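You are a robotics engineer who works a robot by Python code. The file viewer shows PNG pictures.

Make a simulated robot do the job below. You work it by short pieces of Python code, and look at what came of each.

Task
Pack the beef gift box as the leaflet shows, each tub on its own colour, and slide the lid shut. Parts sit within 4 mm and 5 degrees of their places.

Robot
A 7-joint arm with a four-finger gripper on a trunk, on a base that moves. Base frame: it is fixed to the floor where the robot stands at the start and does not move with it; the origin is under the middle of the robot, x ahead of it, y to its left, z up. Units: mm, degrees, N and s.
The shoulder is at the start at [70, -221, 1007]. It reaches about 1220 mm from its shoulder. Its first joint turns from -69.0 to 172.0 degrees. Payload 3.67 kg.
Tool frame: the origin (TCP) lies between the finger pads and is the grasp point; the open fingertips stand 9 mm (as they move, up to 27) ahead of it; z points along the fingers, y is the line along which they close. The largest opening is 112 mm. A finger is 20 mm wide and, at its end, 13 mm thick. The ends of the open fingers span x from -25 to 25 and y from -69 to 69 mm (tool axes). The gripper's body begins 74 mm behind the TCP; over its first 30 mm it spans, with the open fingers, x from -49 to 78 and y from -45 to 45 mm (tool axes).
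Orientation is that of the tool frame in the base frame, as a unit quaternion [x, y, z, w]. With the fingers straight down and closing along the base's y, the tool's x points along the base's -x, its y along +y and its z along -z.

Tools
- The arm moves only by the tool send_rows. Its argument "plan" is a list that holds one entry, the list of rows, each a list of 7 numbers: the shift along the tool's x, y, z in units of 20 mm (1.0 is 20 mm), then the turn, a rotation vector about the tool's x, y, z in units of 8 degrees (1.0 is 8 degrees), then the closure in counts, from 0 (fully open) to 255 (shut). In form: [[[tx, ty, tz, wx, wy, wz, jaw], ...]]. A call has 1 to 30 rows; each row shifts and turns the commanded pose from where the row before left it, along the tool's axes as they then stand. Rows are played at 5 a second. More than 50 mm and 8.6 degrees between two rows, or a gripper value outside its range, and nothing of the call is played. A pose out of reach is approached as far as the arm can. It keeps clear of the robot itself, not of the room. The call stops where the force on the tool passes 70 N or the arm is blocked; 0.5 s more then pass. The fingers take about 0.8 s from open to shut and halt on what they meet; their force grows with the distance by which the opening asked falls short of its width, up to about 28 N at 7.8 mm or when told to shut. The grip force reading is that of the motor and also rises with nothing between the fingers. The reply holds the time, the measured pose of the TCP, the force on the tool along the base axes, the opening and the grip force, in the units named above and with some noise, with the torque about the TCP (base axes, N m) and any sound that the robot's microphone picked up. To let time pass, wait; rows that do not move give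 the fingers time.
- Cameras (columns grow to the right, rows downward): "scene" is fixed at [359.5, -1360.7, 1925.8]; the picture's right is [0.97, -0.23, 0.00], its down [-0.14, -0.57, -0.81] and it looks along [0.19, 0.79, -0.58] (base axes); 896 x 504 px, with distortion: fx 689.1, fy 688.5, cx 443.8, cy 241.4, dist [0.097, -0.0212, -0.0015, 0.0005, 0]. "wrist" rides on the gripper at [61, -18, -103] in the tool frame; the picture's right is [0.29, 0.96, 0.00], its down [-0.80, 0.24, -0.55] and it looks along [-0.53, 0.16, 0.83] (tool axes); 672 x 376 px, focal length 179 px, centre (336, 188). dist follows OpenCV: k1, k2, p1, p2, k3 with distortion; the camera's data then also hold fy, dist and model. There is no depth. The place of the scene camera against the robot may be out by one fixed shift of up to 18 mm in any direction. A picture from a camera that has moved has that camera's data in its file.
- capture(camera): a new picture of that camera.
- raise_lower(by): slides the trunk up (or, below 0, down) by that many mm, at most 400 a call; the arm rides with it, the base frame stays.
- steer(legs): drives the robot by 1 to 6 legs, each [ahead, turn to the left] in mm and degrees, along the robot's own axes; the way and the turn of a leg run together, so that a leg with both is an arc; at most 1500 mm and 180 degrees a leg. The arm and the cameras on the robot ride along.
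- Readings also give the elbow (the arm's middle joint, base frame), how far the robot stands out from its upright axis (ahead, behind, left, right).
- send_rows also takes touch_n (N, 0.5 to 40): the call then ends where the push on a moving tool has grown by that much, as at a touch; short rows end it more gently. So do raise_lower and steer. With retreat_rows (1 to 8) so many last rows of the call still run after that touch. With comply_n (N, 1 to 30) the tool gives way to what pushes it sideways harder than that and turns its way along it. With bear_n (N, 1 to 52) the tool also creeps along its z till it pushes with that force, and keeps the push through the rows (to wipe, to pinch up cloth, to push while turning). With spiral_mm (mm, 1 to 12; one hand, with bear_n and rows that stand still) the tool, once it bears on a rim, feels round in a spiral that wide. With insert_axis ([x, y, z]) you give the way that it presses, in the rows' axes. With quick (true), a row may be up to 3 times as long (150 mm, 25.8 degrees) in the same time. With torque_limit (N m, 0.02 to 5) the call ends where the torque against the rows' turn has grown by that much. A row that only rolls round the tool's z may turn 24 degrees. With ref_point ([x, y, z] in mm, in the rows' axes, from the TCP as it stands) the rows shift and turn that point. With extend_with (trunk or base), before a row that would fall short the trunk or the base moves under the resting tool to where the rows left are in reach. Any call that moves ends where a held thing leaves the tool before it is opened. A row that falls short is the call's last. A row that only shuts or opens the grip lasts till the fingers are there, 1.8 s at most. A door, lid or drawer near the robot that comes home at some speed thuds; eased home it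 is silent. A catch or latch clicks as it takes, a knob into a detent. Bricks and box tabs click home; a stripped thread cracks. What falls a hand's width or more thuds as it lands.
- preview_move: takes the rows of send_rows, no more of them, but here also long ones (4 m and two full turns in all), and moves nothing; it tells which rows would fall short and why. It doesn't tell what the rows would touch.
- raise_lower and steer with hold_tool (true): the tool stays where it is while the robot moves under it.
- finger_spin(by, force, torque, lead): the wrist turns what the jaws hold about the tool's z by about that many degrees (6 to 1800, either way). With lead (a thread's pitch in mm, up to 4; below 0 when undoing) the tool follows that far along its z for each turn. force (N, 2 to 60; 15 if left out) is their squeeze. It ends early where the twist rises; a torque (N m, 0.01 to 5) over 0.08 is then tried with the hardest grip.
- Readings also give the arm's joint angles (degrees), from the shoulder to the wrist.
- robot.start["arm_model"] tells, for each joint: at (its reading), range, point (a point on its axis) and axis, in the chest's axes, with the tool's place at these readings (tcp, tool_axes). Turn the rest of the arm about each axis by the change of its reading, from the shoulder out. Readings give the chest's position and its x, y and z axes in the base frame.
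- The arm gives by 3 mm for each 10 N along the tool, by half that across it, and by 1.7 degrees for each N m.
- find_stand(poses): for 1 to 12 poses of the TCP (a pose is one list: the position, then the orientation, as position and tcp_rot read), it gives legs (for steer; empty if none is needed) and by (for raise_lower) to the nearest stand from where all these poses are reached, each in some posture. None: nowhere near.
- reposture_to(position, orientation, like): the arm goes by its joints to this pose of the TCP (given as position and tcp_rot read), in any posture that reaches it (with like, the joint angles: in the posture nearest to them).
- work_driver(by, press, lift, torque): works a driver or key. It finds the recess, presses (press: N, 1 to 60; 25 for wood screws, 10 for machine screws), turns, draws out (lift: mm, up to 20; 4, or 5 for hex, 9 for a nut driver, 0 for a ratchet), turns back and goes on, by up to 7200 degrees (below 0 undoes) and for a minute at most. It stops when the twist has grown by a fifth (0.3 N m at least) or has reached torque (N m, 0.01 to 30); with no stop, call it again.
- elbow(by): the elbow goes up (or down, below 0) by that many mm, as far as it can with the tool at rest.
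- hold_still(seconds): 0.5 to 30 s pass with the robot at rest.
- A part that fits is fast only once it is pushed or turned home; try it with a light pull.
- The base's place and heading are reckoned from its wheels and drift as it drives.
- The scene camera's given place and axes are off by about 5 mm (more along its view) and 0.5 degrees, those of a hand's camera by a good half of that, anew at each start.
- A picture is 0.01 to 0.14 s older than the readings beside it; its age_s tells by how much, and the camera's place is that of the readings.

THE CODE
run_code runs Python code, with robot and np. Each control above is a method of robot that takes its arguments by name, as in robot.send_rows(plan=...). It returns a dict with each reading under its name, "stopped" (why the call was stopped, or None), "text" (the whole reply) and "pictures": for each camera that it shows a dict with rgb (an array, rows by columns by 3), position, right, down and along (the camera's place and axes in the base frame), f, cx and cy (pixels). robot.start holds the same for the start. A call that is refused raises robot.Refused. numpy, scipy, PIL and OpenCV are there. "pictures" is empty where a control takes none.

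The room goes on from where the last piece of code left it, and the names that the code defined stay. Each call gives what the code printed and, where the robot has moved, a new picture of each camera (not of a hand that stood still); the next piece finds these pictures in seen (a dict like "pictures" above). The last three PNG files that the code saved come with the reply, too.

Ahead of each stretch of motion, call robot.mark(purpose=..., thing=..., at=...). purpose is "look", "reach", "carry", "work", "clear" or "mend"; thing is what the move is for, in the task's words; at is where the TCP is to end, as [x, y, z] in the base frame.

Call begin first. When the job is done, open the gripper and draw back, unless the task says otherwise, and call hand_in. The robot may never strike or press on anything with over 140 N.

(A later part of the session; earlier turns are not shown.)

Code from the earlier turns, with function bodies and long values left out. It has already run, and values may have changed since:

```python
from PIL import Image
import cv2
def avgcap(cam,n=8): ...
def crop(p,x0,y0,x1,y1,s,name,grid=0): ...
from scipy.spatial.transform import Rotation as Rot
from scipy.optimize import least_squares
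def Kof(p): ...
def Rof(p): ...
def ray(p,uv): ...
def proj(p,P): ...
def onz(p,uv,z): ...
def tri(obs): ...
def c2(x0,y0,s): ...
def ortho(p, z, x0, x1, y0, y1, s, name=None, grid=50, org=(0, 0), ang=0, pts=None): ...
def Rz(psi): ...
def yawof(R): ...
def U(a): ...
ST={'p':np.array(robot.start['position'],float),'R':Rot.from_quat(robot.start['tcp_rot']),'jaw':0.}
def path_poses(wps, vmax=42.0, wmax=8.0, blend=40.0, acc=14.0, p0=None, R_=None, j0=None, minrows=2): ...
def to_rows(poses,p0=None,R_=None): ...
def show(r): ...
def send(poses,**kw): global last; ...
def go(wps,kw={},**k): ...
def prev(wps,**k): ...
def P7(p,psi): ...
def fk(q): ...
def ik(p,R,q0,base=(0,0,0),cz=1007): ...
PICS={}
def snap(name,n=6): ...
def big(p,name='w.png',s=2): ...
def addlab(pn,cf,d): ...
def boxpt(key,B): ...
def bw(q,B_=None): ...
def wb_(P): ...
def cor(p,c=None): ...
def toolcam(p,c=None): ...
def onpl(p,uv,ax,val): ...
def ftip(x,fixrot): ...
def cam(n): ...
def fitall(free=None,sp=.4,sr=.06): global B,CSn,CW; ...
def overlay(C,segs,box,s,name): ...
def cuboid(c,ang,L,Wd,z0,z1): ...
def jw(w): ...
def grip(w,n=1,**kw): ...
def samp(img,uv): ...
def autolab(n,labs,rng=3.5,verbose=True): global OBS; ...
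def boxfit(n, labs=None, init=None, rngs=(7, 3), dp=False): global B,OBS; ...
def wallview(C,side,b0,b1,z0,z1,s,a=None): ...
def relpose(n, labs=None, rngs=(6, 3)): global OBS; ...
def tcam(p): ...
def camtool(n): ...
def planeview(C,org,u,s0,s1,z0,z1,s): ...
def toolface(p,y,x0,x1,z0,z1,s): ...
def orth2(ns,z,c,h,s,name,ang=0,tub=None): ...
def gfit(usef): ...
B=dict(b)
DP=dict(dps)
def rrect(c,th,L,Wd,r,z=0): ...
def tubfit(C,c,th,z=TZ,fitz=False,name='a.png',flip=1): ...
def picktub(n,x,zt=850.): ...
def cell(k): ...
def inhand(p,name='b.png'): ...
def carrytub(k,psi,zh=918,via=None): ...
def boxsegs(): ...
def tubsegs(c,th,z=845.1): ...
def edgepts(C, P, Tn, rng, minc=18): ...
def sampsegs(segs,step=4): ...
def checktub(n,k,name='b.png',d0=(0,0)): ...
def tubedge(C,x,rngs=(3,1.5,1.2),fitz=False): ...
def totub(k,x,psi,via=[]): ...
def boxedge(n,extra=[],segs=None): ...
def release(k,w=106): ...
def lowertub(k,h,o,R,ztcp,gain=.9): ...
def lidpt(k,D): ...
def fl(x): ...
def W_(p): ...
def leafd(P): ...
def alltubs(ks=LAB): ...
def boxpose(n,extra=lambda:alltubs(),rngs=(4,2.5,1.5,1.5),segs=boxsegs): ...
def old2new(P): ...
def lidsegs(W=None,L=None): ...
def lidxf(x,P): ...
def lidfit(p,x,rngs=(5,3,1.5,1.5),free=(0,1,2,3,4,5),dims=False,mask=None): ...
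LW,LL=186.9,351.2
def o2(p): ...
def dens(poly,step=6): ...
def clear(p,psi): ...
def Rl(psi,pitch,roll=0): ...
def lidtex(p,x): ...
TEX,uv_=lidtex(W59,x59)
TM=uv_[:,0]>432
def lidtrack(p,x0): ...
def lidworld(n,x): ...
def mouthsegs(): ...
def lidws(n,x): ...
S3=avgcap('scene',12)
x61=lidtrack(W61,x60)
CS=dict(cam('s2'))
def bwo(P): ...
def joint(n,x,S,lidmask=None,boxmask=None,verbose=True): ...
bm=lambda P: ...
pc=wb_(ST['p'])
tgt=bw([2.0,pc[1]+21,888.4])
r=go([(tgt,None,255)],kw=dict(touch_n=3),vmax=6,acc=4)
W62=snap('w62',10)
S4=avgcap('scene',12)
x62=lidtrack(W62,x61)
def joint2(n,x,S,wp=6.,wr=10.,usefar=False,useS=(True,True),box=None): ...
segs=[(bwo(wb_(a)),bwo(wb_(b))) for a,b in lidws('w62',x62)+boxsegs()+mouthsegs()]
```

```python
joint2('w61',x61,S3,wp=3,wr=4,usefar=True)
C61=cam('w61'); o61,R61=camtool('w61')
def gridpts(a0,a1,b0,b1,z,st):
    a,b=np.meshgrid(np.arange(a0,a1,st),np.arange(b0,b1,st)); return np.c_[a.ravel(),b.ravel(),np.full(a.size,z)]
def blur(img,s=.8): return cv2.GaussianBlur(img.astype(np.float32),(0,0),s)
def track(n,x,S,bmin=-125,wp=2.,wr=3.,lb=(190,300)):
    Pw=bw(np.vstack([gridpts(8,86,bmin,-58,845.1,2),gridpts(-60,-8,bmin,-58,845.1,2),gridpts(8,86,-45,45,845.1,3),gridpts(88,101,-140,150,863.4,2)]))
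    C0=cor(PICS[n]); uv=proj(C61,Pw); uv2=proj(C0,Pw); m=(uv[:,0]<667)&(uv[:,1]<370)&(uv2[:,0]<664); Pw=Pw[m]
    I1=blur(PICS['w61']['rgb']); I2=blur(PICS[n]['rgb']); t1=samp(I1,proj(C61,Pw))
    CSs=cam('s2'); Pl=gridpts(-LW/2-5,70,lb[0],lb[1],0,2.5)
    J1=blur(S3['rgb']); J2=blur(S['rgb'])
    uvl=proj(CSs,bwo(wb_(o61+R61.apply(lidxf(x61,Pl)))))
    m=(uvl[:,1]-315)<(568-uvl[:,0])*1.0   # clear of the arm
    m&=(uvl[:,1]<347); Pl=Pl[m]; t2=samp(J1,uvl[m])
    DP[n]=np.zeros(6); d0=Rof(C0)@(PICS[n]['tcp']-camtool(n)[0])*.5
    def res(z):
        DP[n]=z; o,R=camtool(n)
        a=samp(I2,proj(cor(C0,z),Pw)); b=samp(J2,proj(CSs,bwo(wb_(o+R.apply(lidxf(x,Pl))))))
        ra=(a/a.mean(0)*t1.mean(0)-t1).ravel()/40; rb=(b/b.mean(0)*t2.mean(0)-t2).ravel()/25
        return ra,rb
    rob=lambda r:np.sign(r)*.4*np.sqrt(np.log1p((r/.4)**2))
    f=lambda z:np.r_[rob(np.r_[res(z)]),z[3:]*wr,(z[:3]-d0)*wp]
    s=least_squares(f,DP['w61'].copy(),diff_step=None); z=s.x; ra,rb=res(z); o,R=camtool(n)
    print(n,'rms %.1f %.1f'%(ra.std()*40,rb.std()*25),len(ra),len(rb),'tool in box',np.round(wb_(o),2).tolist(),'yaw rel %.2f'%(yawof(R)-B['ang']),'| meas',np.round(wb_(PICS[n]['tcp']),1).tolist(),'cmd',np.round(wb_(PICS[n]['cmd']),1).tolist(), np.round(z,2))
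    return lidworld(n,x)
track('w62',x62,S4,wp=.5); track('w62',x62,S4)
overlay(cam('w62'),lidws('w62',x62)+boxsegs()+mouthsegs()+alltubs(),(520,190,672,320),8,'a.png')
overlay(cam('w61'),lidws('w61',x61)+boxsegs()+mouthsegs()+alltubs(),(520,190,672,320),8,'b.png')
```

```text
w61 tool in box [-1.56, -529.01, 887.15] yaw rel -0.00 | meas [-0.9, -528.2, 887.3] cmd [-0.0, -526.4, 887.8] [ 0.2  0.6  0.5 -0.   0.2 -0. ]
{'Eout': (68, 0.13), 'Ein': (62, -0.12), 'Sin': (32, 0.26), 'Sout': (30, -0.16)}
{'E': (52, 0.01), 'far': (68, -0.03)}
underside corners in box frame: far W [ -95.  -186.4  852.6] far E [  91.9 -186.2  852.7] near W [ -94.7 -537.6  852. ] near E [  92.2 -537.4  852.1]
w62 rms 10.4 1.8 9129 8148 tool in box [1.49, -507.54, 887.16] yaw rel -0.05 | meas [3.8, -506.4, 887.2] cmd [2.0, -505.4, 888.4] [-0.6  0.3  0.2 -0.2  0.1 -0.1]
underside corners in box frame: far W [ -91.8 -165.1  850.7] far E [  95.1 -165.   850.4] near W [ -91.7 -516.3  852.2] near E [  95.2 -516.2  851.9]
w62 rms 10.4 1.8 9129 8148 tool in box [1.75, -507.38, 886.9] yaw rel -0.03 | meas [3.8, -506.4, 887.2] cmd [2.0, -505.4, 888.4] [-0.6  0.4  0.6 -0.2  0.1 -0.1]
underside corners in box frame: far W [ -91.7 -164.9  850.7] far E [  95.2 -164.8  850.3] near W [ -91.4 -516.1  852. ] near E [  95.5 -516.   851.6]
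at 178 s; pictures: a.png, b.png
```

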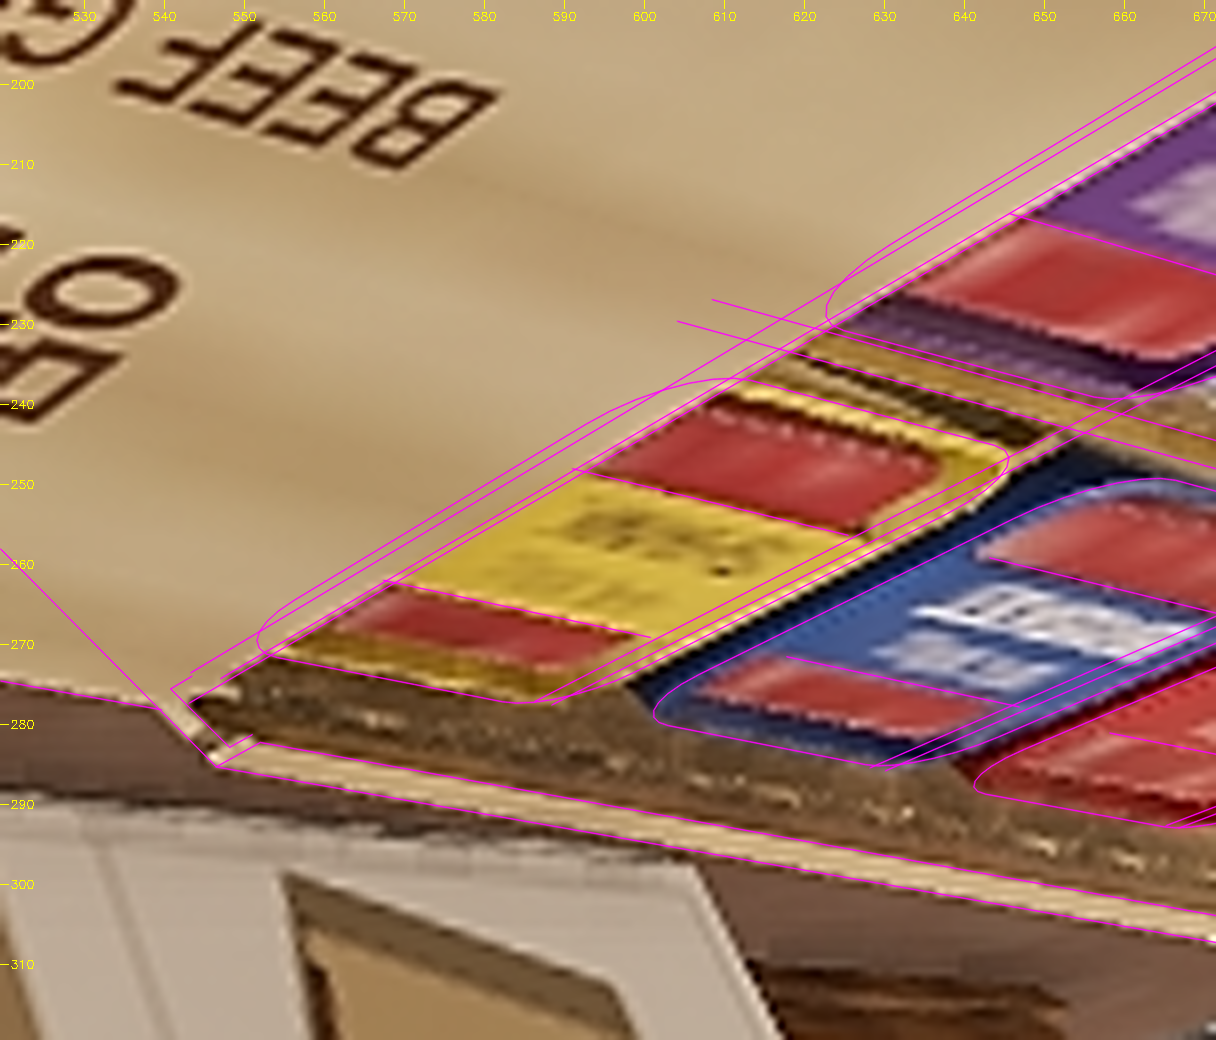

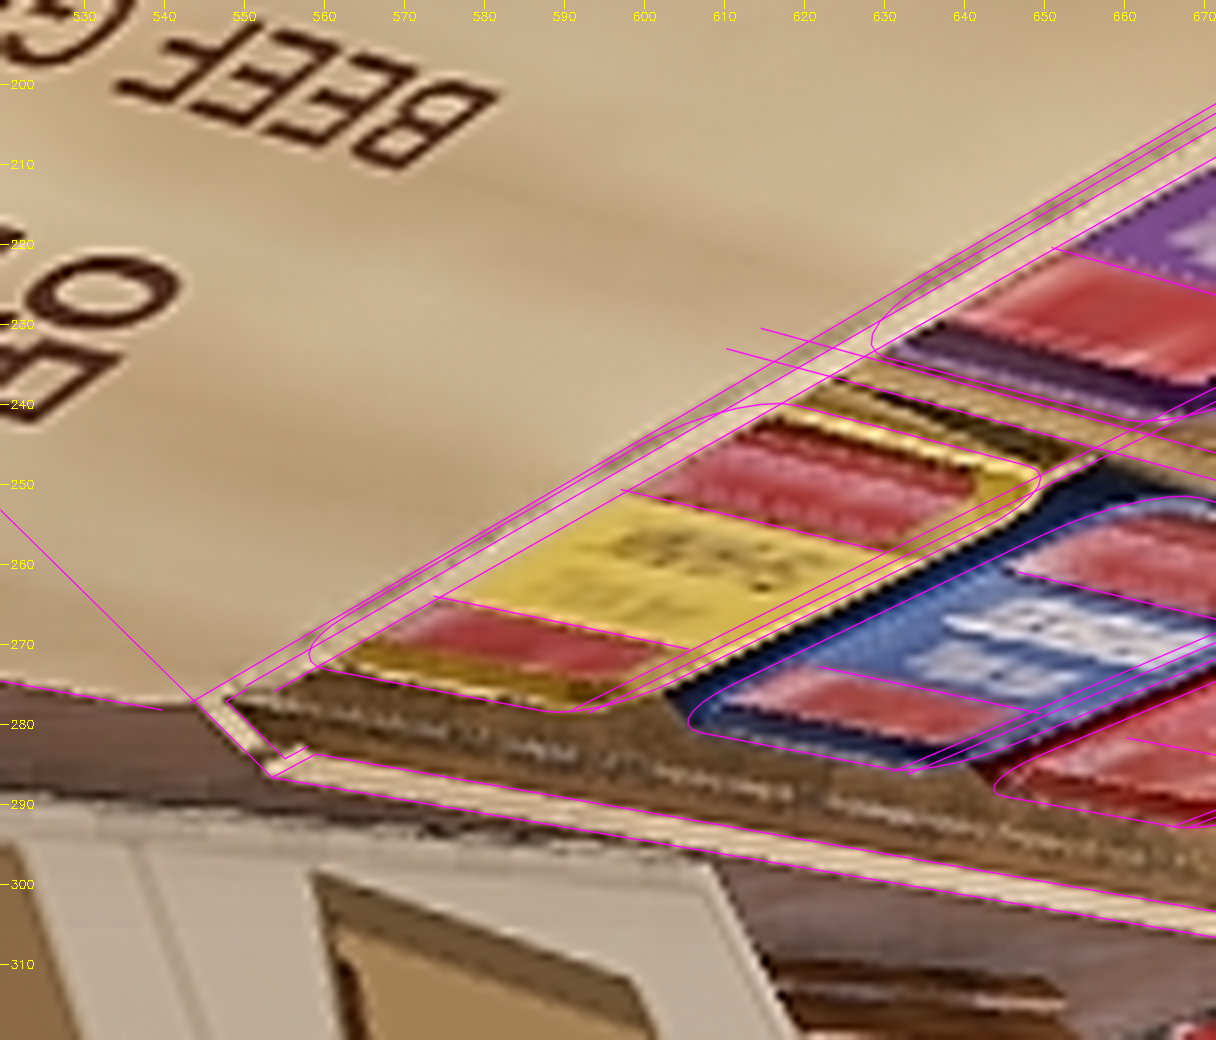

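```python
pc=wb_(ST['p'])
tgt=bw([0.8,pc[1]+1.5,889.7])
r=go([(tgt,Rl(B['ang'],1.8),255)],kw=dict(touch_n=3),vmax=3,acc=3)
W63=snap('w63',10); S5=avgcap('scene',12); x63=lidtrack(W63,x62)
DP['w63']=np.zeros(6); print('raw'); lidworld('w63',x63)
track('w63',x63,S5)
overlay(cam('w63'),lidws('w63',x63)+boxsegs()+mouthsegs()+alltubs(),(520,190,672,320),8,'a.png')
```

```text
t 178.3 pos [899.7, -476.0, 888.5] yaw 22.5 z-axis [-0.8  1.6] F [0.5, -1.1, -1.2] T [-0.19, -0.06, -0.01] w 14.1 ff 27.3 stop None 
  J [115.6, 62.8, 68.6, 102.3, 103.2, 88.8, -161.9] elbow [516.1, -769.7, 1111.7] cmd-meas [-0.1  0.8  1.2]
   joints allow a turn about the tool's z of: [360.0, -10.0]
lid in hand [-0.39, -9.36, 29.36, 1.59, -0.11, -0.06]
raw
underside corners in box frame: far W [ -94.8 -162.9  854.1] far E [  92.1 -162.3  854.3] near W [ -93.7 -514.1  853.1] near E [  93.2 -513.5  853.3]
w63 rms 8.7 1.8 9129 8148 tool in box [0.04, -506.68, 888.24] yaw rel -0.07 | meas [0.6, -504.7, 888.5] cmd [0.8, -503.9, 889.7] [-1.1  0.7  0.2 -0.2  0.2 -0.1]
underside corners in box frame: far W [ -93.2 -164.   853.6] far E [  93.7 -164.   853.1] near W [ -93.2 -515.2  853.4] near E [  93.7 -515.2  852.9]
at 178 s; pictures: scene, wrist, a.png
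```

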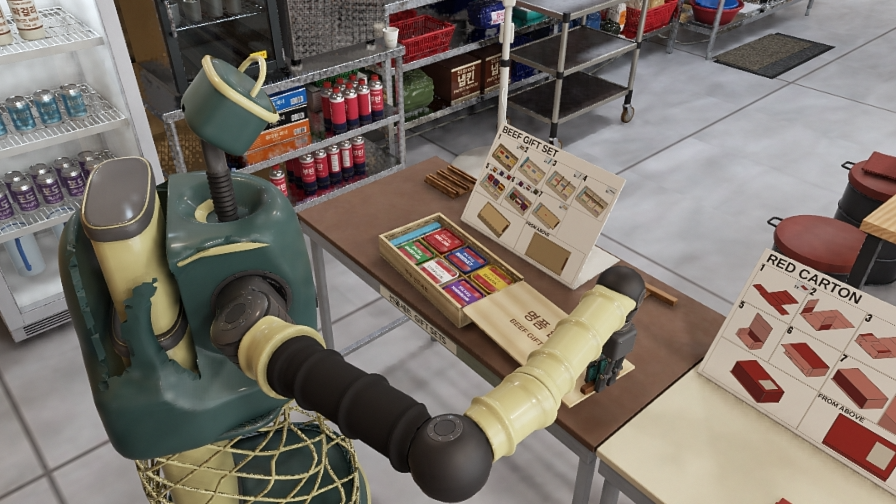

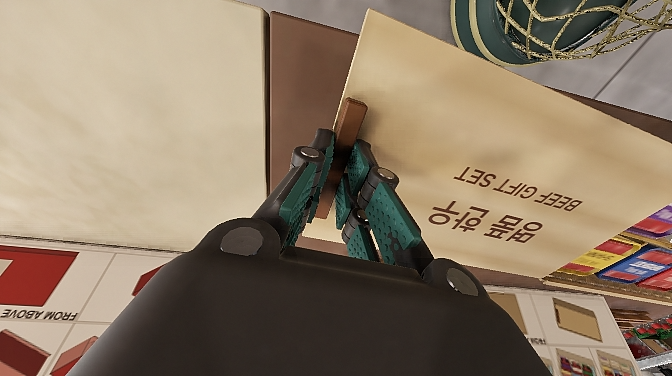

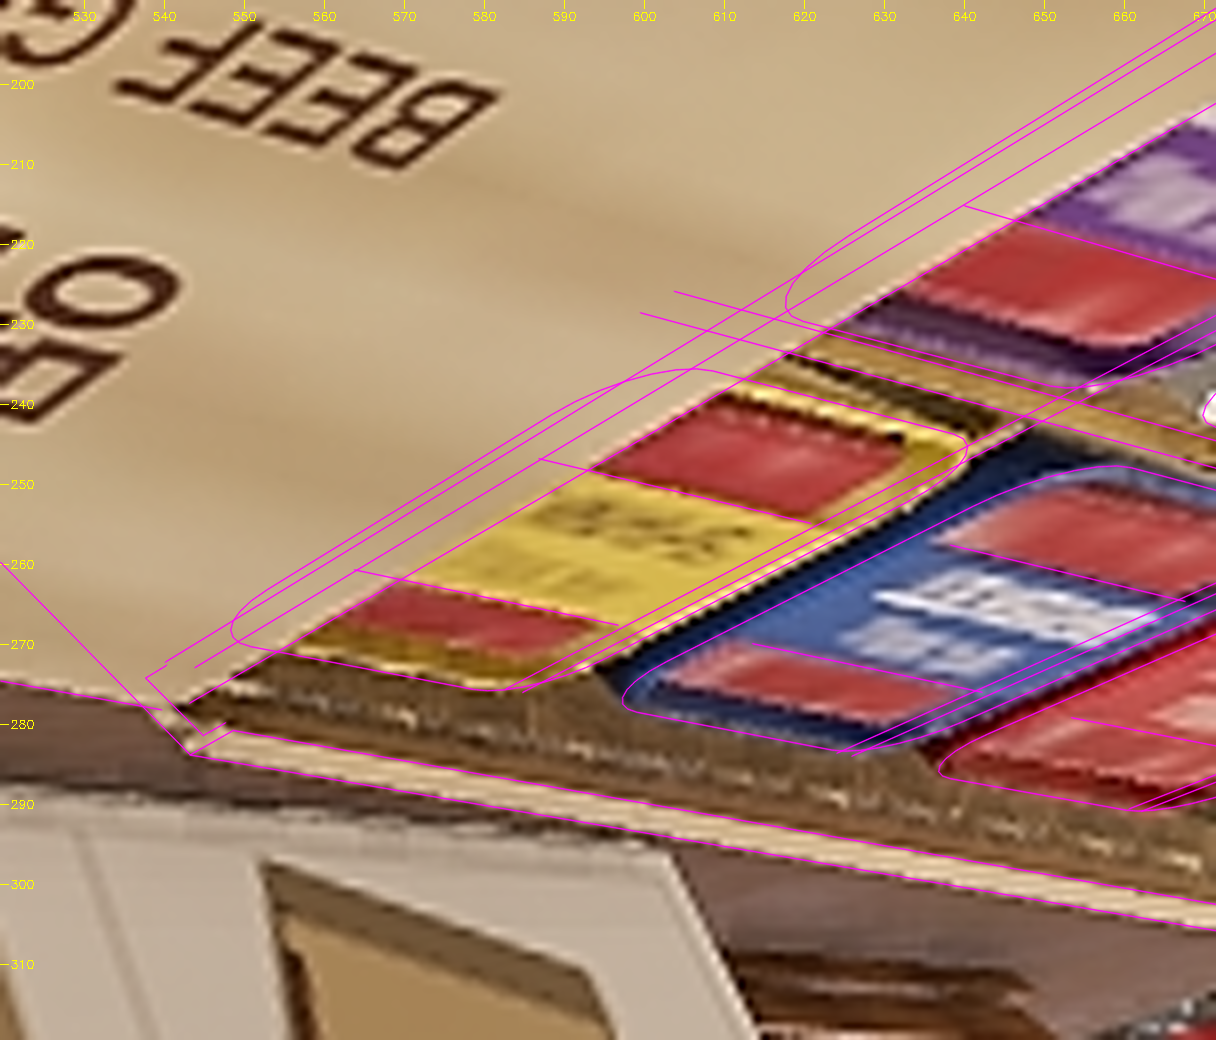

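```python
pc=wb_(ST['p'])
robot.mark(purpose='work',thing='lid',at=[float(v) for v in bw([0,-151,887])])
tgt=bw([0.8,pc[1]+45,889.5])
r=go([(tgt,None,255)],kw=dict(touch_n=3.5),vmax=4,acc=2)
print(r.get('sounds'),r['text'][:300])
W64=snap('w64',8); S6=avgcap('scene',10); x64=lidtrack(W64,x63)
DP['w64']=np.zeros(6); print('raw'); lidworld('w64',x64)
CS['rgb']=S6['rgb']
segs=[(bwo(wb_(a)),bwo(wb_(b))) for a,b in boxsegs()+mouthsegs()]
overlay(CS,segs,(430,250,550,360),10,'b.png')
crop(CS,430,250,550,360,10,'c.png',10)
crop(W64,490,210,610,310,10,'a.png',10)
```

```text
t 181.4 pos [882.5, -435.4, 889.6] yaw 22.5 z-axis [-0.6  1.5] F [0.8, 0.0, -0.7] T [-0.21, -0.06, 0.0] w 14.1 ff 27.9 stop None 
  J [115.2, 61.4, 69.7, 106.2, 103.5, 88.2, -156.6] elbow [528.1, -759.7, 1114.5] cmd-meas [-0.1  1.8 -0.1]
   joints allow a turn about the tool's z of: [330.0, -10.0]
None time_s: 181.4
position: [882.5, -435.4, 889.6]
tcp_rot: [-0.195, 0.981, 0.014, -0.003]
force: [0.8, 0.0, -0.7]
wrist_torque: [-0.21, -0.06, 0.0]
width: 14.1
finger_force: 27.9
joint angles: [115.2, 61.4, 69.7, 106.2, 103.5, 88.2, -156.6]
elbow: [528.1, -759.7, 1114.5]
joints allow a turn about the t
lid in hand [-0.38, -9.33, 29.52, 1.79, -0.11, -0.07]
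raw
underside corners in box frame: far W [ -93.6 -117.9  853.2] far E [  93.3 -117.4  853.2] near W [ -92.7 -469.1  853. ] near E [  94.2 -468.6  853.1]
at 181 s; pictures: scene, wrist, b.png, c.png, a.png
```

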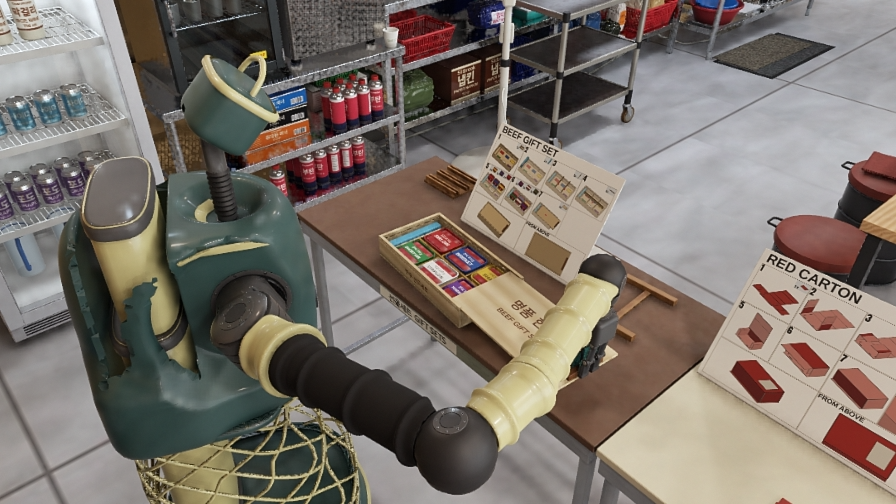

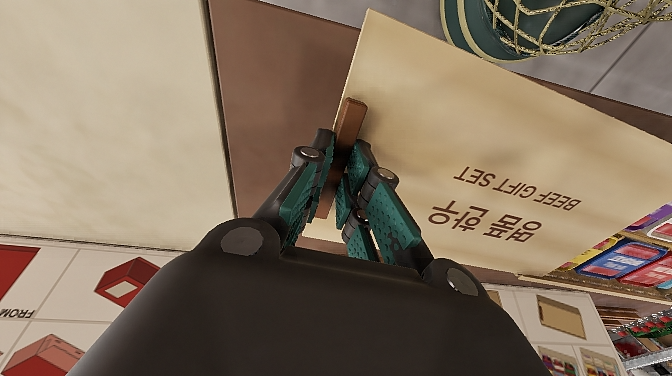

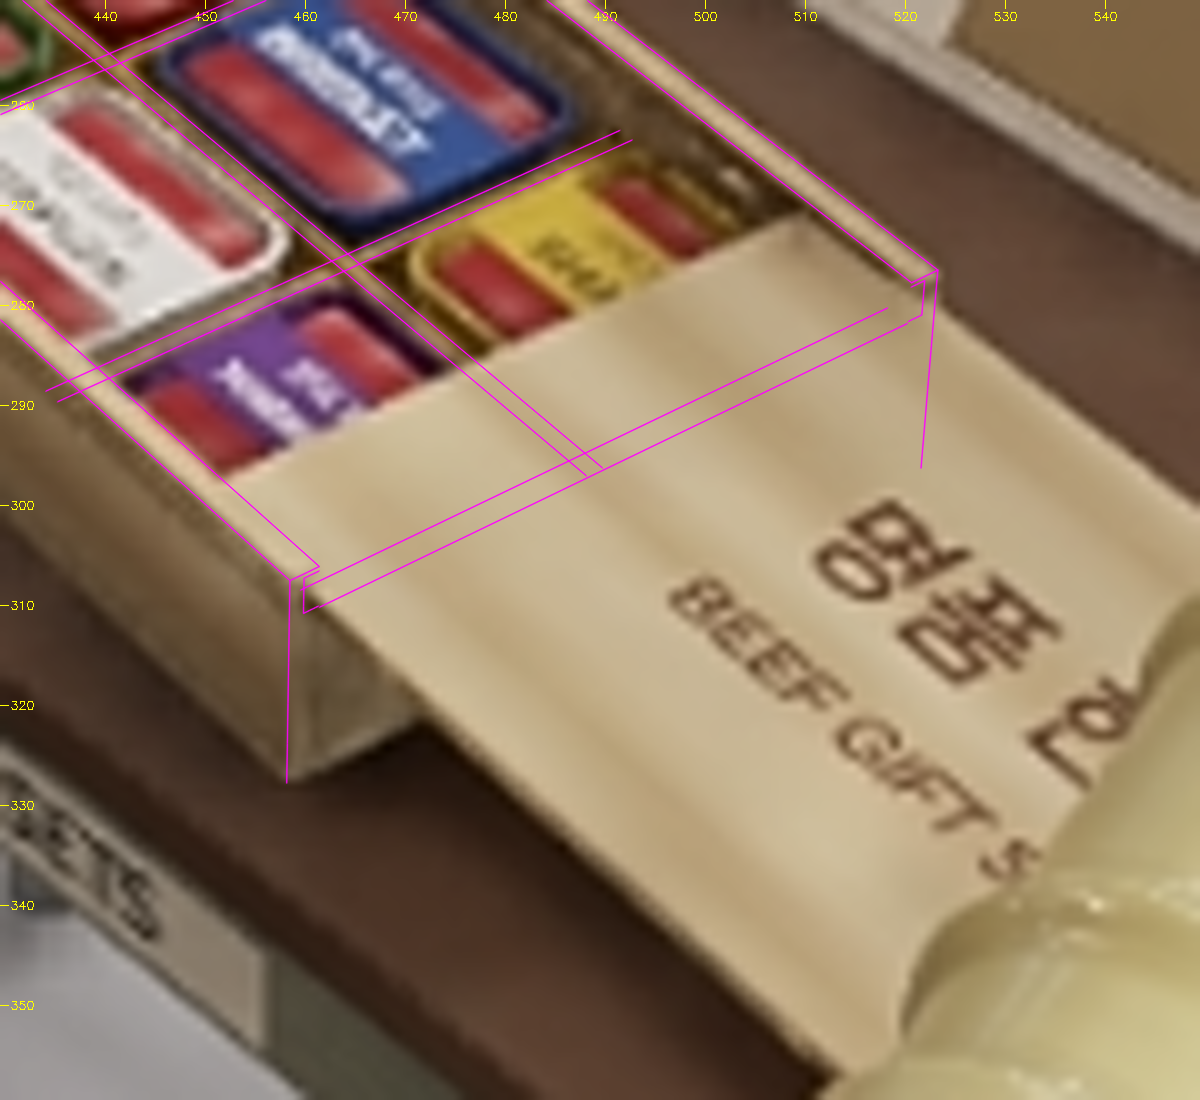

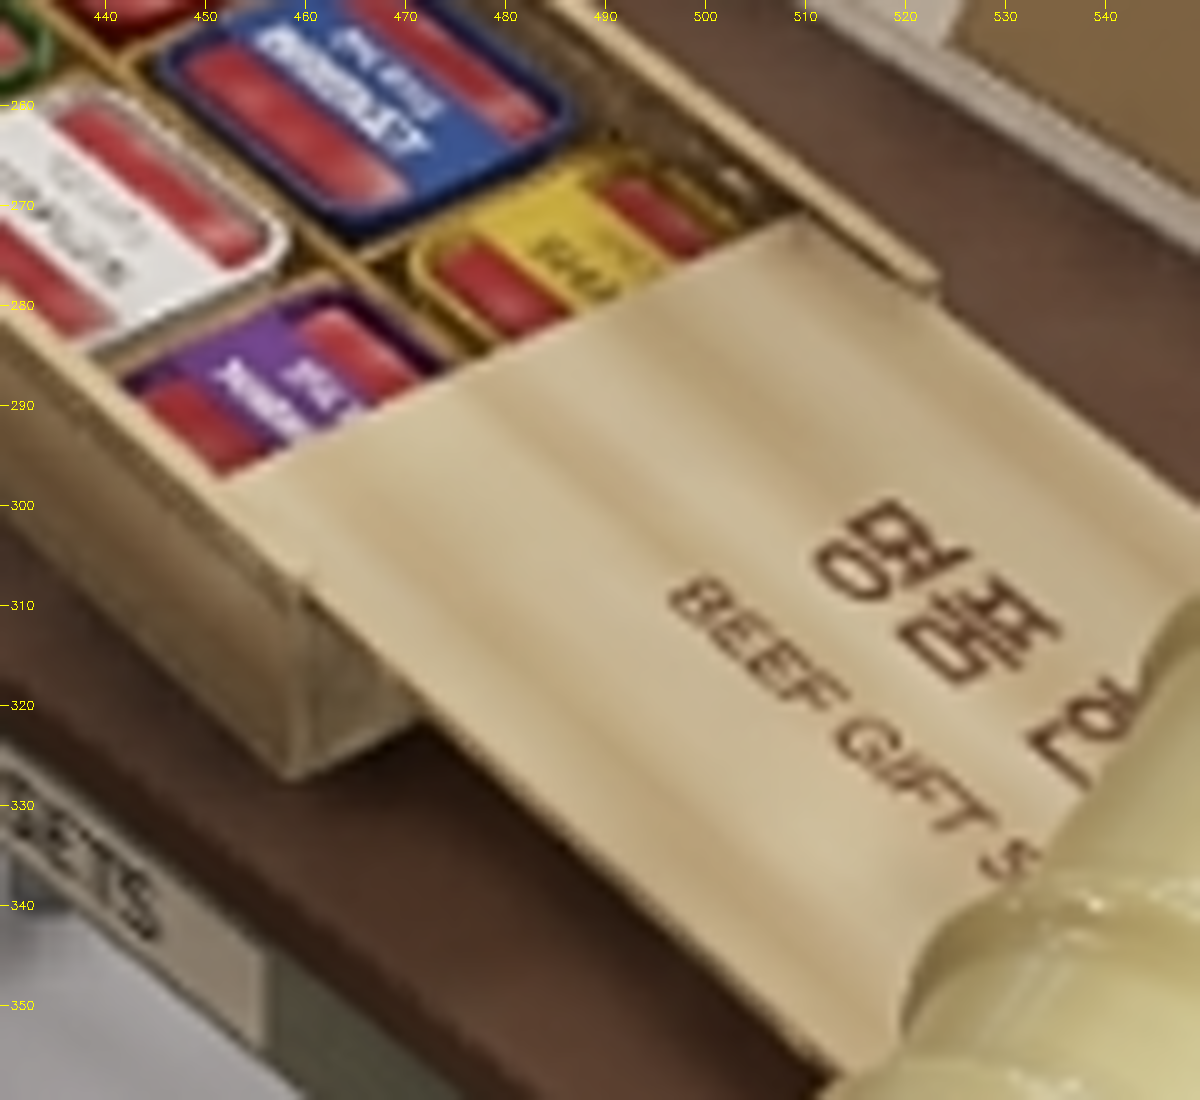

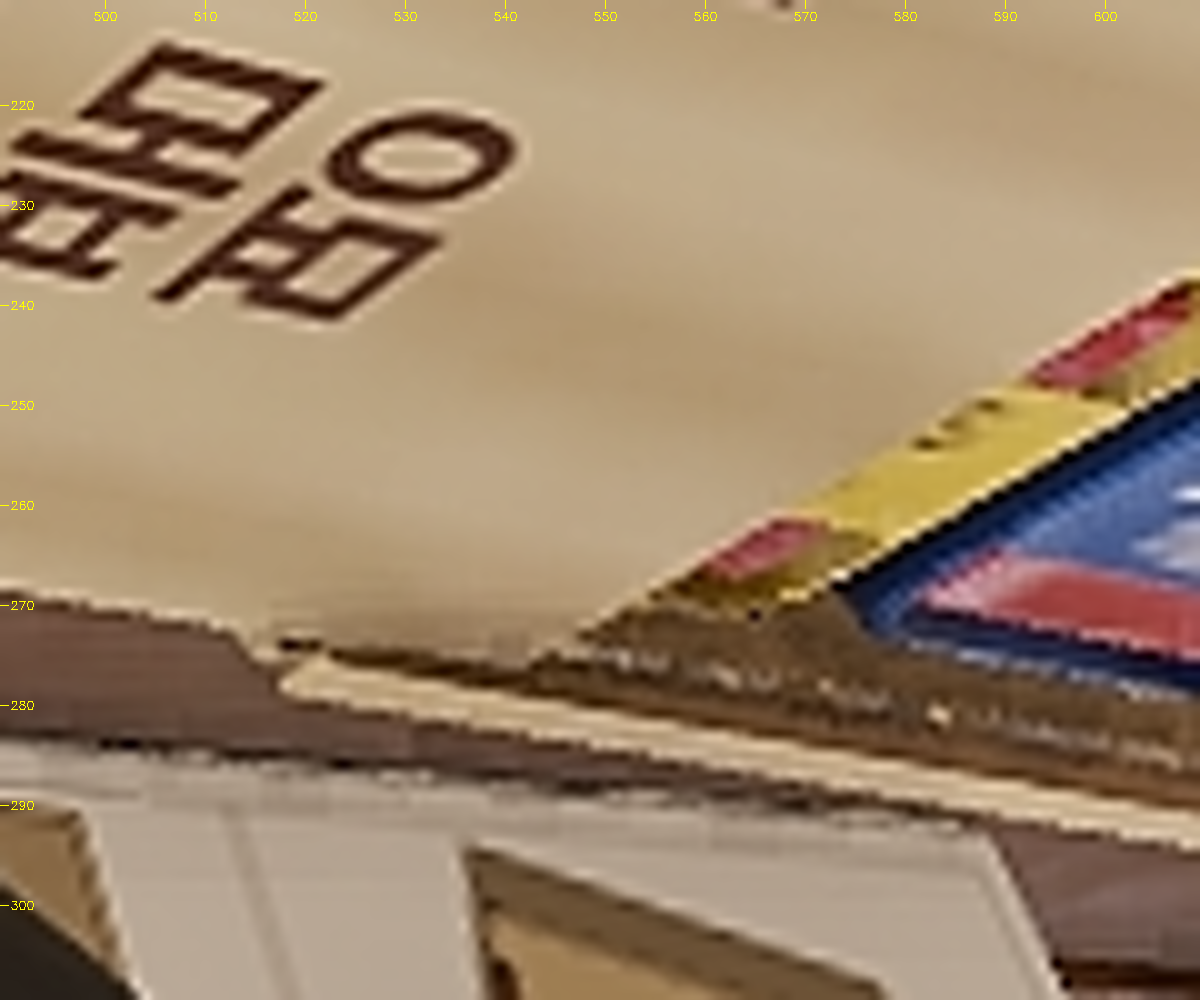

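```python
pc=wb_(ST['p'])
r=go([(bw([0.6,pc[1]+40,888.3]),None,255),(bw([0.5,-172,888.0]),None,255)],kw=dict(touch_n=4.),vmax=11,acc=4)
print(r['text'][:200], wb_(np.array(r['position'],float)))
W65=snap('w65',8); S7=avgcap('scene',10)
CS['rgb']=S7['rgb']
segs=[(bwo(wb_(a)),bwo(wb_(b))) for a,b in boxsegs()+mouthsegs()]
overlay(CS,segs,(365,200,545,345),7,'b.png')
Image.fromarray(cv2.resize(W65['rgb'],None,fx=2,fy=2,interpolation=cv2.INTER_CUBIC)).save('a.png')
```

```text
t 192.0 pos [792.2, -214.2, 887.2] yaw 22.5 z-axis [-0.6  1.5] F [-0.1, 0.4, 0.2] T [-0.13, -0.06, 0.06] w 14.1 ff 27.5 stop stopped in row 24: the force on the tool changed by as much as was asked; the commanded pose now lies on the row's line, as far along as the tool got 
  J [115.1, 45.9, 72.5, 118.7, 106.8, 81.5, -130.1] elbow [617.7, -663.8, 1159.2] cmd-meas [0. 0. 0.]
   joints allow a turn about the tool's z of: [340.0, -40.0] | stopped in row 24: the force on the tool changed by as much as was asked; the commanded pose now lies on the row's line, as far along as the tool got
time_s: 192.0
position: [792.2, -214.2, 887.2]
tcp_rot: [-0.195, 0.981, 0.014, -0.003]
force: [-0.1, 0.4, 0.2]
wrist_torque: [-0.13, -0.06, 0.06]
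width: 14.1
finger_force: 27.5
joint angles: [115.1, 4 [   1.4 -221.7  887.2]
at 192 s; pictures: scene, wrist, b.png, a.png
```

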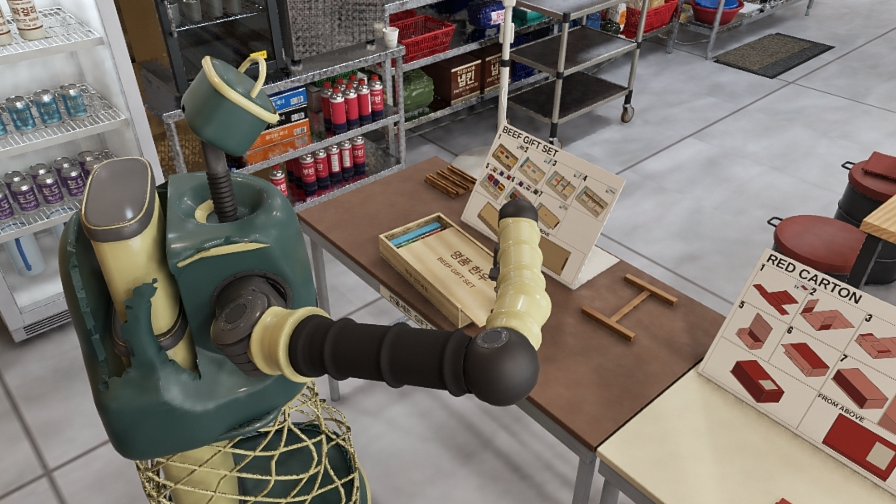

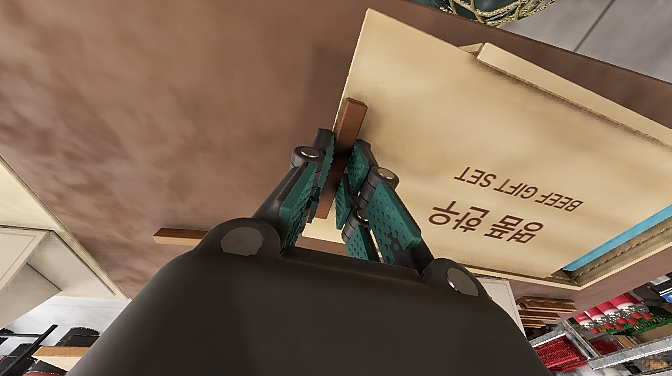

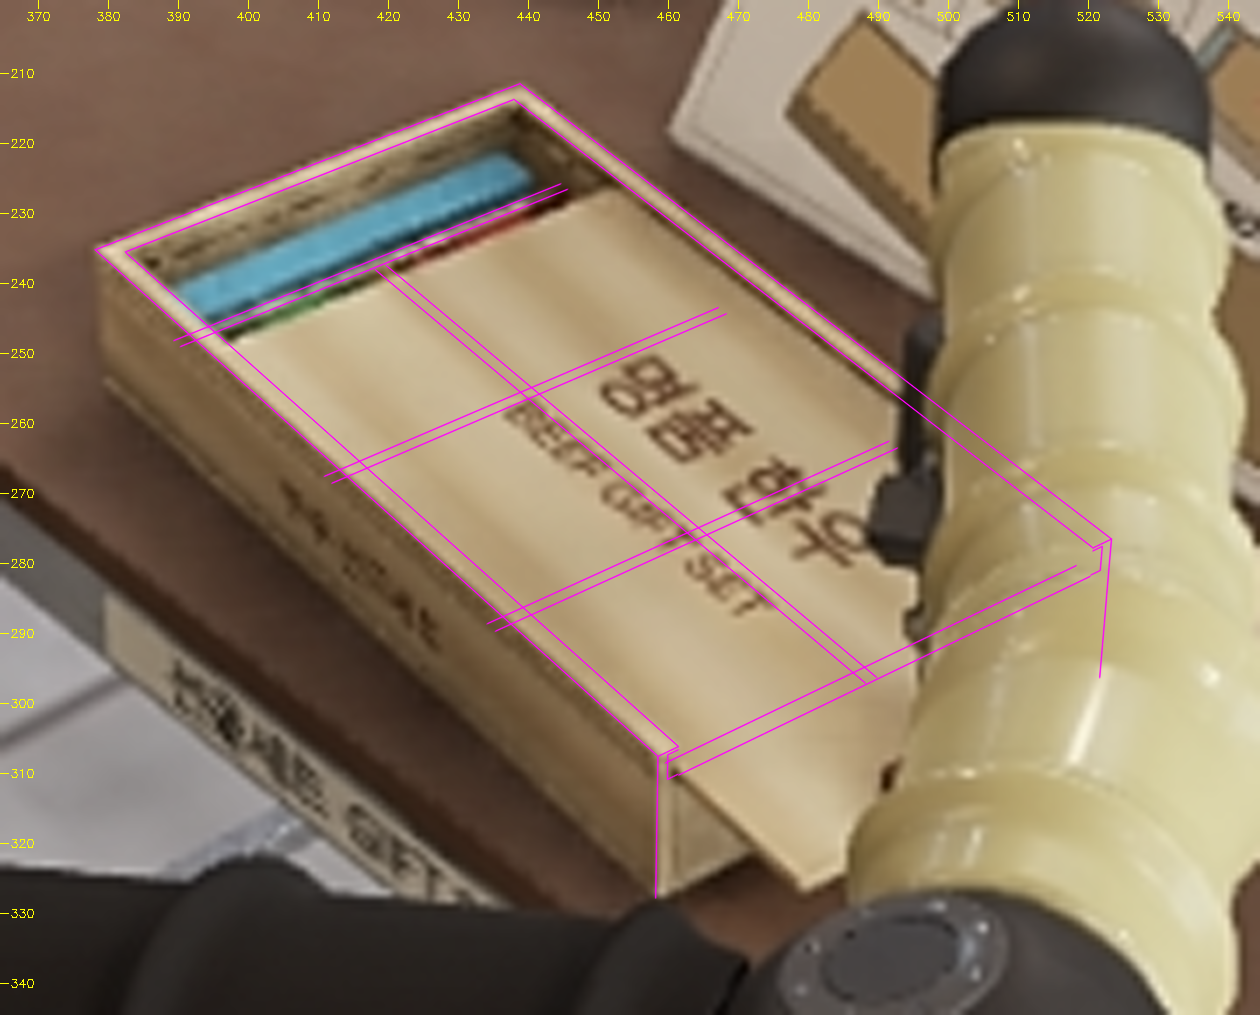

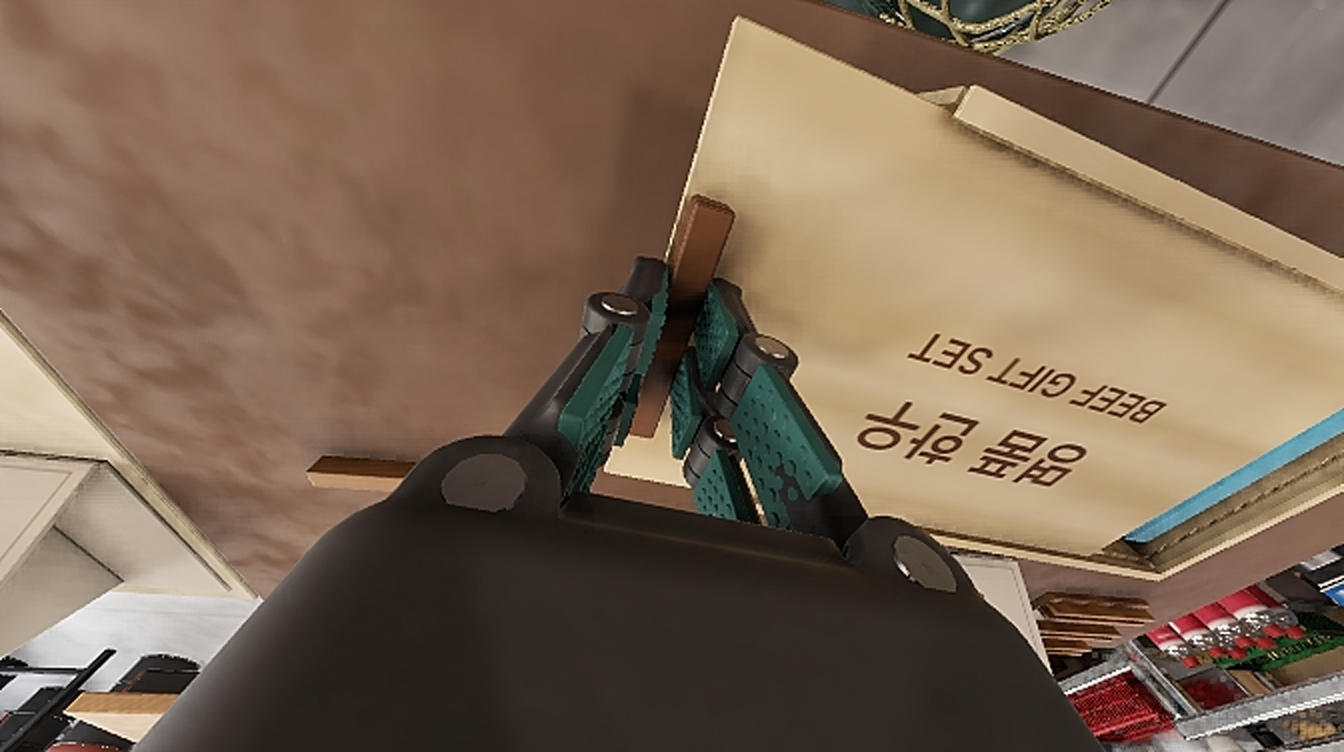

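```python
x65=lidtrack(W65,x64); DP['w65']=np.zeros(6); lidworld('w65',x65)
pc=wb_(ST['p']); print(pc, jw(19))
Rr=Rl(B['ang'],1.2); J=jw(19)
bs=[pc[1]+2,pc[1]+5,pc[1]+9]+list(np.arange(pc[1]+14,-160,5.))
b=bs[-1]
for st in [4,3,2.5,2]+[1.5]*9:
    b+=st; bs.append(b)
print(np.round(bs,1),len(bs))
R0_=ST['R']; poses=[]
for i,b in enumerate(bs):
    t=min(1,(i+1)/5)
    poses.append((bw([pc[0]+(0.5-pc[0])*t,b,pc[2]+(888.0-pc[2])*t]),Rot.from_rotvec((Rr*R0_.inv()).as_rotvec()*t)*R0_,J))
r=send(poses,touch_n=4.)
print(r['text'][:900], wb_(np.array(r['position'],float)))
W66=snap('w66',8); S8=avgcap('scene',10)
CS['rgb']=S8['rgb']
overlay(CS,segs,(365,200,545,345),7,'b.png')
Image.fromarray(cv2.resize(W66['rgb'],None,fx=2,fy=2,interpolation=cv2.INTER_CUBIC)).save('a.png')
```

```text
lid in hand [-0.37, -9.27, 29.63, 1.4, -0.15, -0.09]
underside corners in box frame: far W [-95.3 122.  853.5] far E [ 91.6 122.9 853.6] near W [ -93.6 -229.2  850.9] near E [  93.3 -228.3  851. ]
[   1.4 -221.7  887.2] 211.7024128686327
[-219.7 -216.7 -212.7 -207.7 -202.7 -197.7 -192.7 -187.7 -182.7 -177.7 -172.7 -167.7 -162.7 -158.7 -155.7 -153.2 -151.2 -149.7 -148.2 -146.7 -145.2
 -143.7 -142.2 -140.7 -139.2 -137.7] 26
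t 196.7 pos [762.8, -146.6, 886.1] yaw 22.5 z-axis [-0.4  1. ] F [0.7, -0.2, 0.1] T [0.02, 0.02, 0.01] w 18.7 ff 0.0 stop stopped in row 21: the force on the tool changed by as much as was asked; the commanded pose now lies on the row's line, as far along as the tool got 
  J [115.4, 38.9, 73.3, 120.0, 107.5, 79.4, -122.4] elbow [646.1, -613.6, 1181.5] cmd-meas [0. 0. 0.]
   joints allow a turn about the tool's z of: [340.0, -50.0] | stopped in row 21: the force on the tool changed by as much as was asked; the commanded pose now lies on the row's line, as far along as the tool got
time_s: 196.7
position: [762.8, -146.6, 886.1]
tcp_rot: [-0.195, 0.981, 0.009, -0.002]
force: [0.7, -0.2, 0.1]
wrist_torque: [0.02, 0.02, 0.01]
width: 18.7
finger_force: 0.0
joint angles: [115.4, 38.9, 73.3, 120.0, 107.5, 79.4, -122.4]
elbow: [646.1, -613.6, 1181.5]
joints allow a turn about the tool's z of: [340.0, -50.0]
trunk travel left (down, up): [-453.0, 387.0]
robot x, y, heading: [159.3, -118.9, 3.3]
stands out: [655.0, 280.0, 300.0, 608.0]
chest position: [157.7, -120.6, 1005.3]
chest axes: [[0.9982, 0.0604, -0.0002], [-0.0604, 0.9982, 0.0004], [0.0002, -0.0003, 1.0]]
stopped in row 21: the force on the tool changed by as much as was asked; the commanded pose now lies on the row's line, as far along as the tool got [   0.1 -148.   886.1]
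at 197 s; pictures: scene, wrist, b.png, a.png
```

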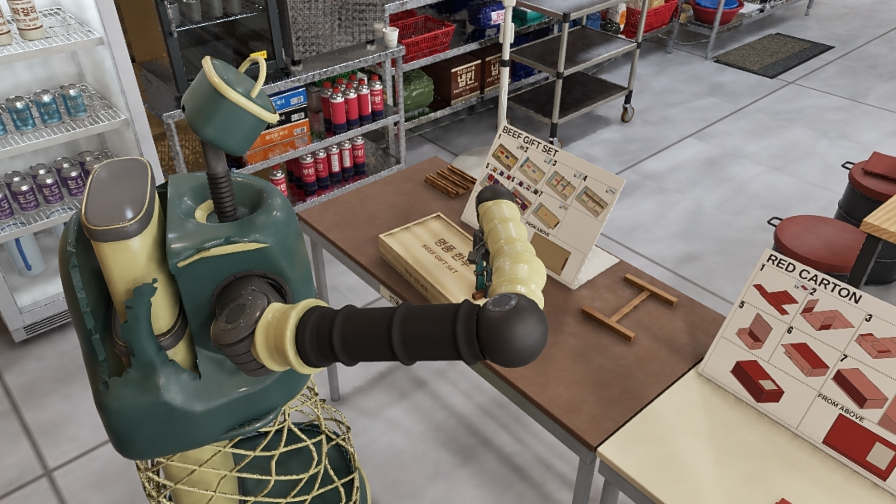

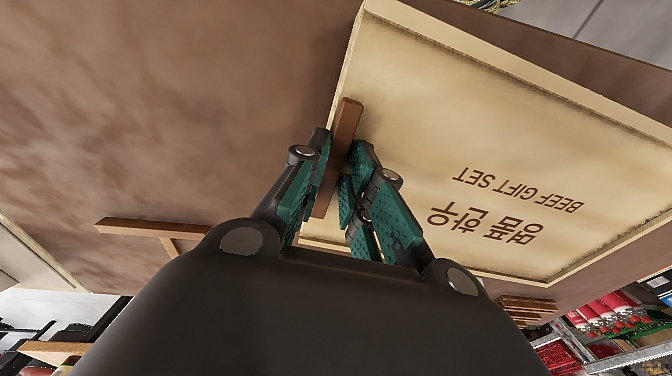

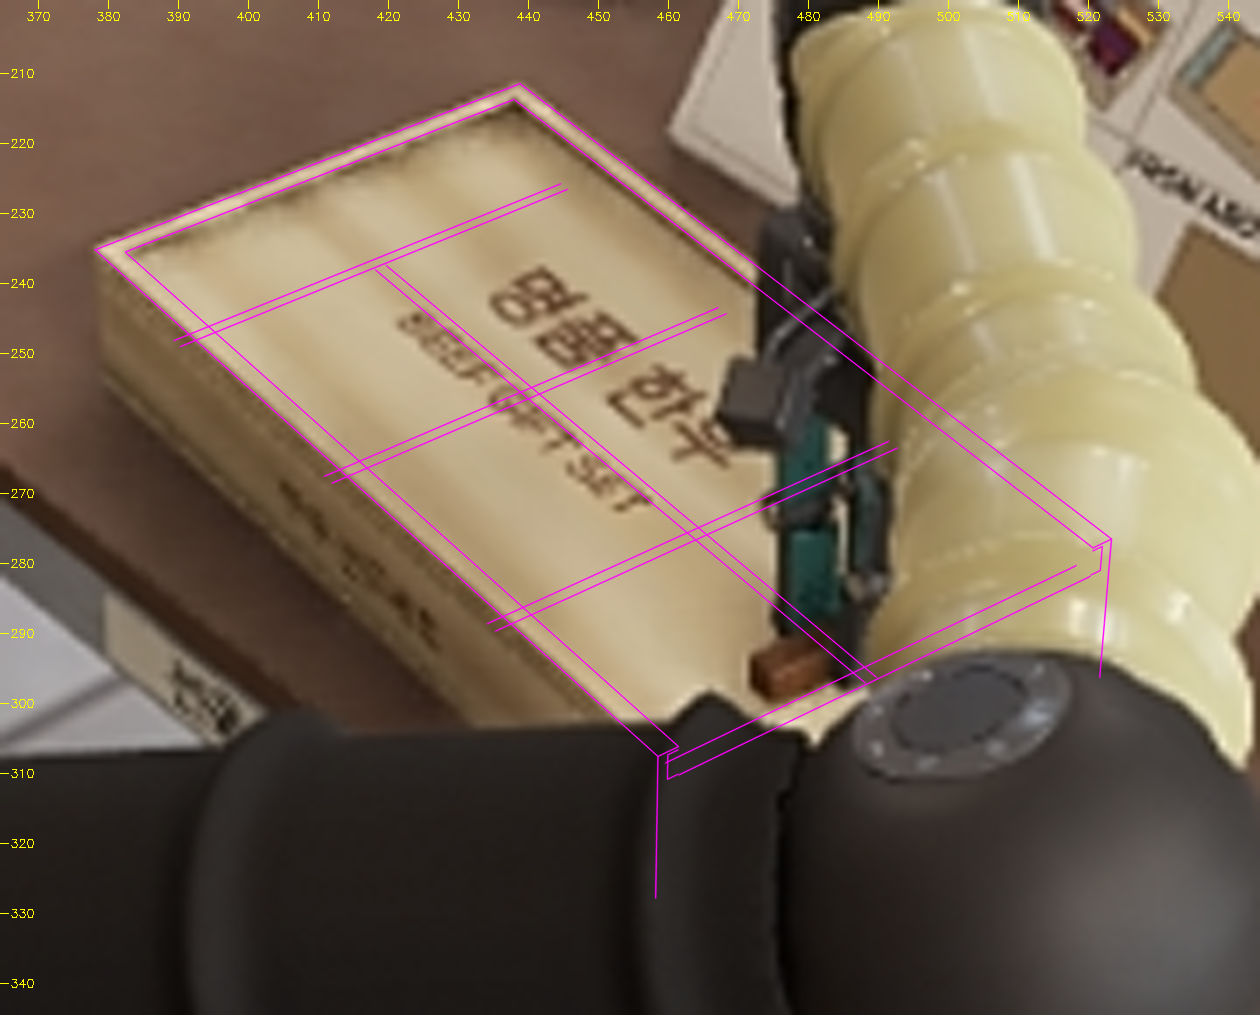

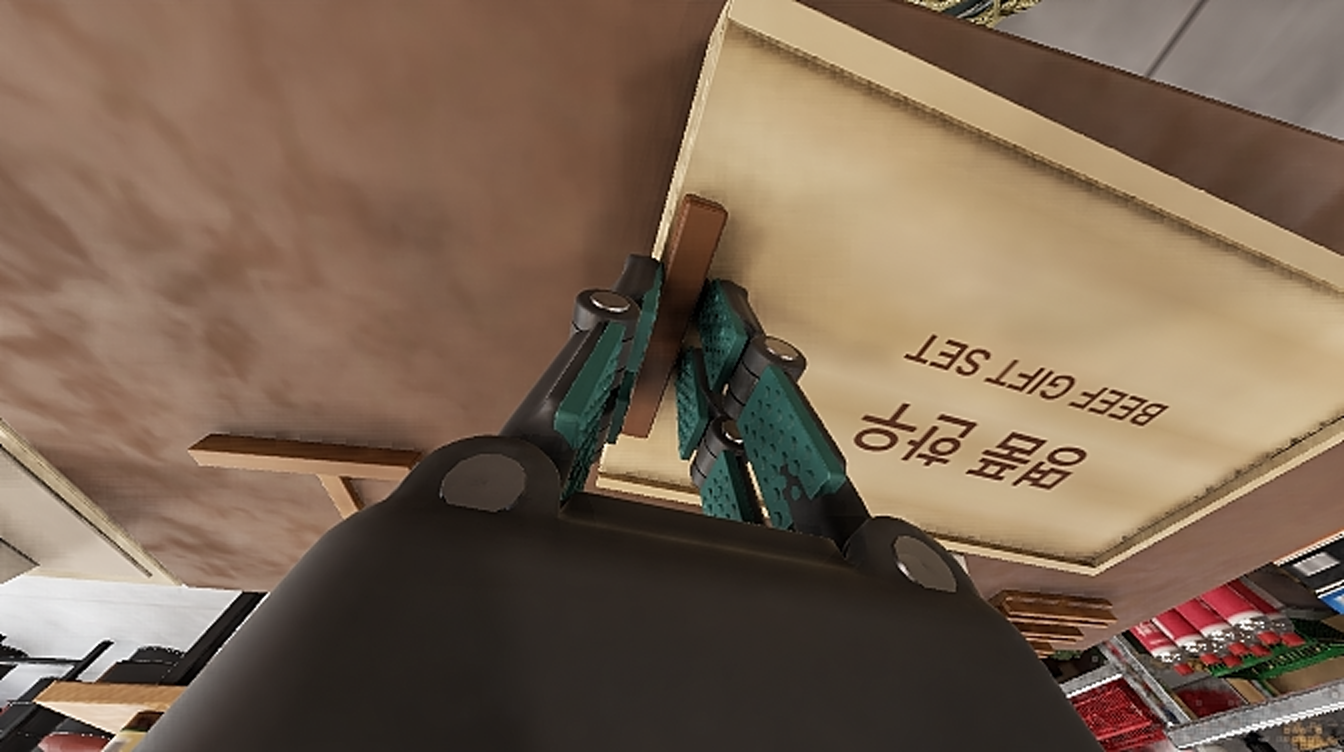

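```python
def lidtrack2(p,x0):
    x=np.array(x0,float)
    f=lambda z:np.r_[(lidtex(p,z)[0]-TEX)[TM]*2,(z[3:5]-x0[3:5])*1.]
    c=[(np.sum(f(x+[0,dy,0,0,0,0])**2),dy) for dy in np.arange(-4,2,.5)]; x[1]+=min(c)[1]
    x=least_squares(f,x,loss='cauchy',f_scale=.25).x; print(np.round(x,2)); return x
x66=lidtrack2(W66,x65+[0,-2,0,-.4,0,0])
tops=[s for s in boxsegs() if wb_(s[0])[2]>860]
o,R=boxedge('w66',segs=tops); lidworld('w66',x66)
crop(W66,320,0,420,90,11,'a.png',10)
crop(W66,280,215,360,265,14,'b.png',10)
crop(W66,510,195,672,305,8,'c.png',10)
```

```text
[ -0.4 -11.7  29.    1.   -0.1  -0. ]
w66 inliers 223 tool in box [-0.0, -147.69, 886.22] yaw rel -0.06 | meas [0.1, -148.0, 886.1] cmd [0.1, -148.0, 886.1]
underside corners in box frame: far W [-92.7 192.4 851.6] far E [ 94.2 192.2 852.1] near W [ -93.  -158.8  851.3] near E [  93.9 -159.   851.8]
at 197 s; pictures: a.png, b.png, c.png
```

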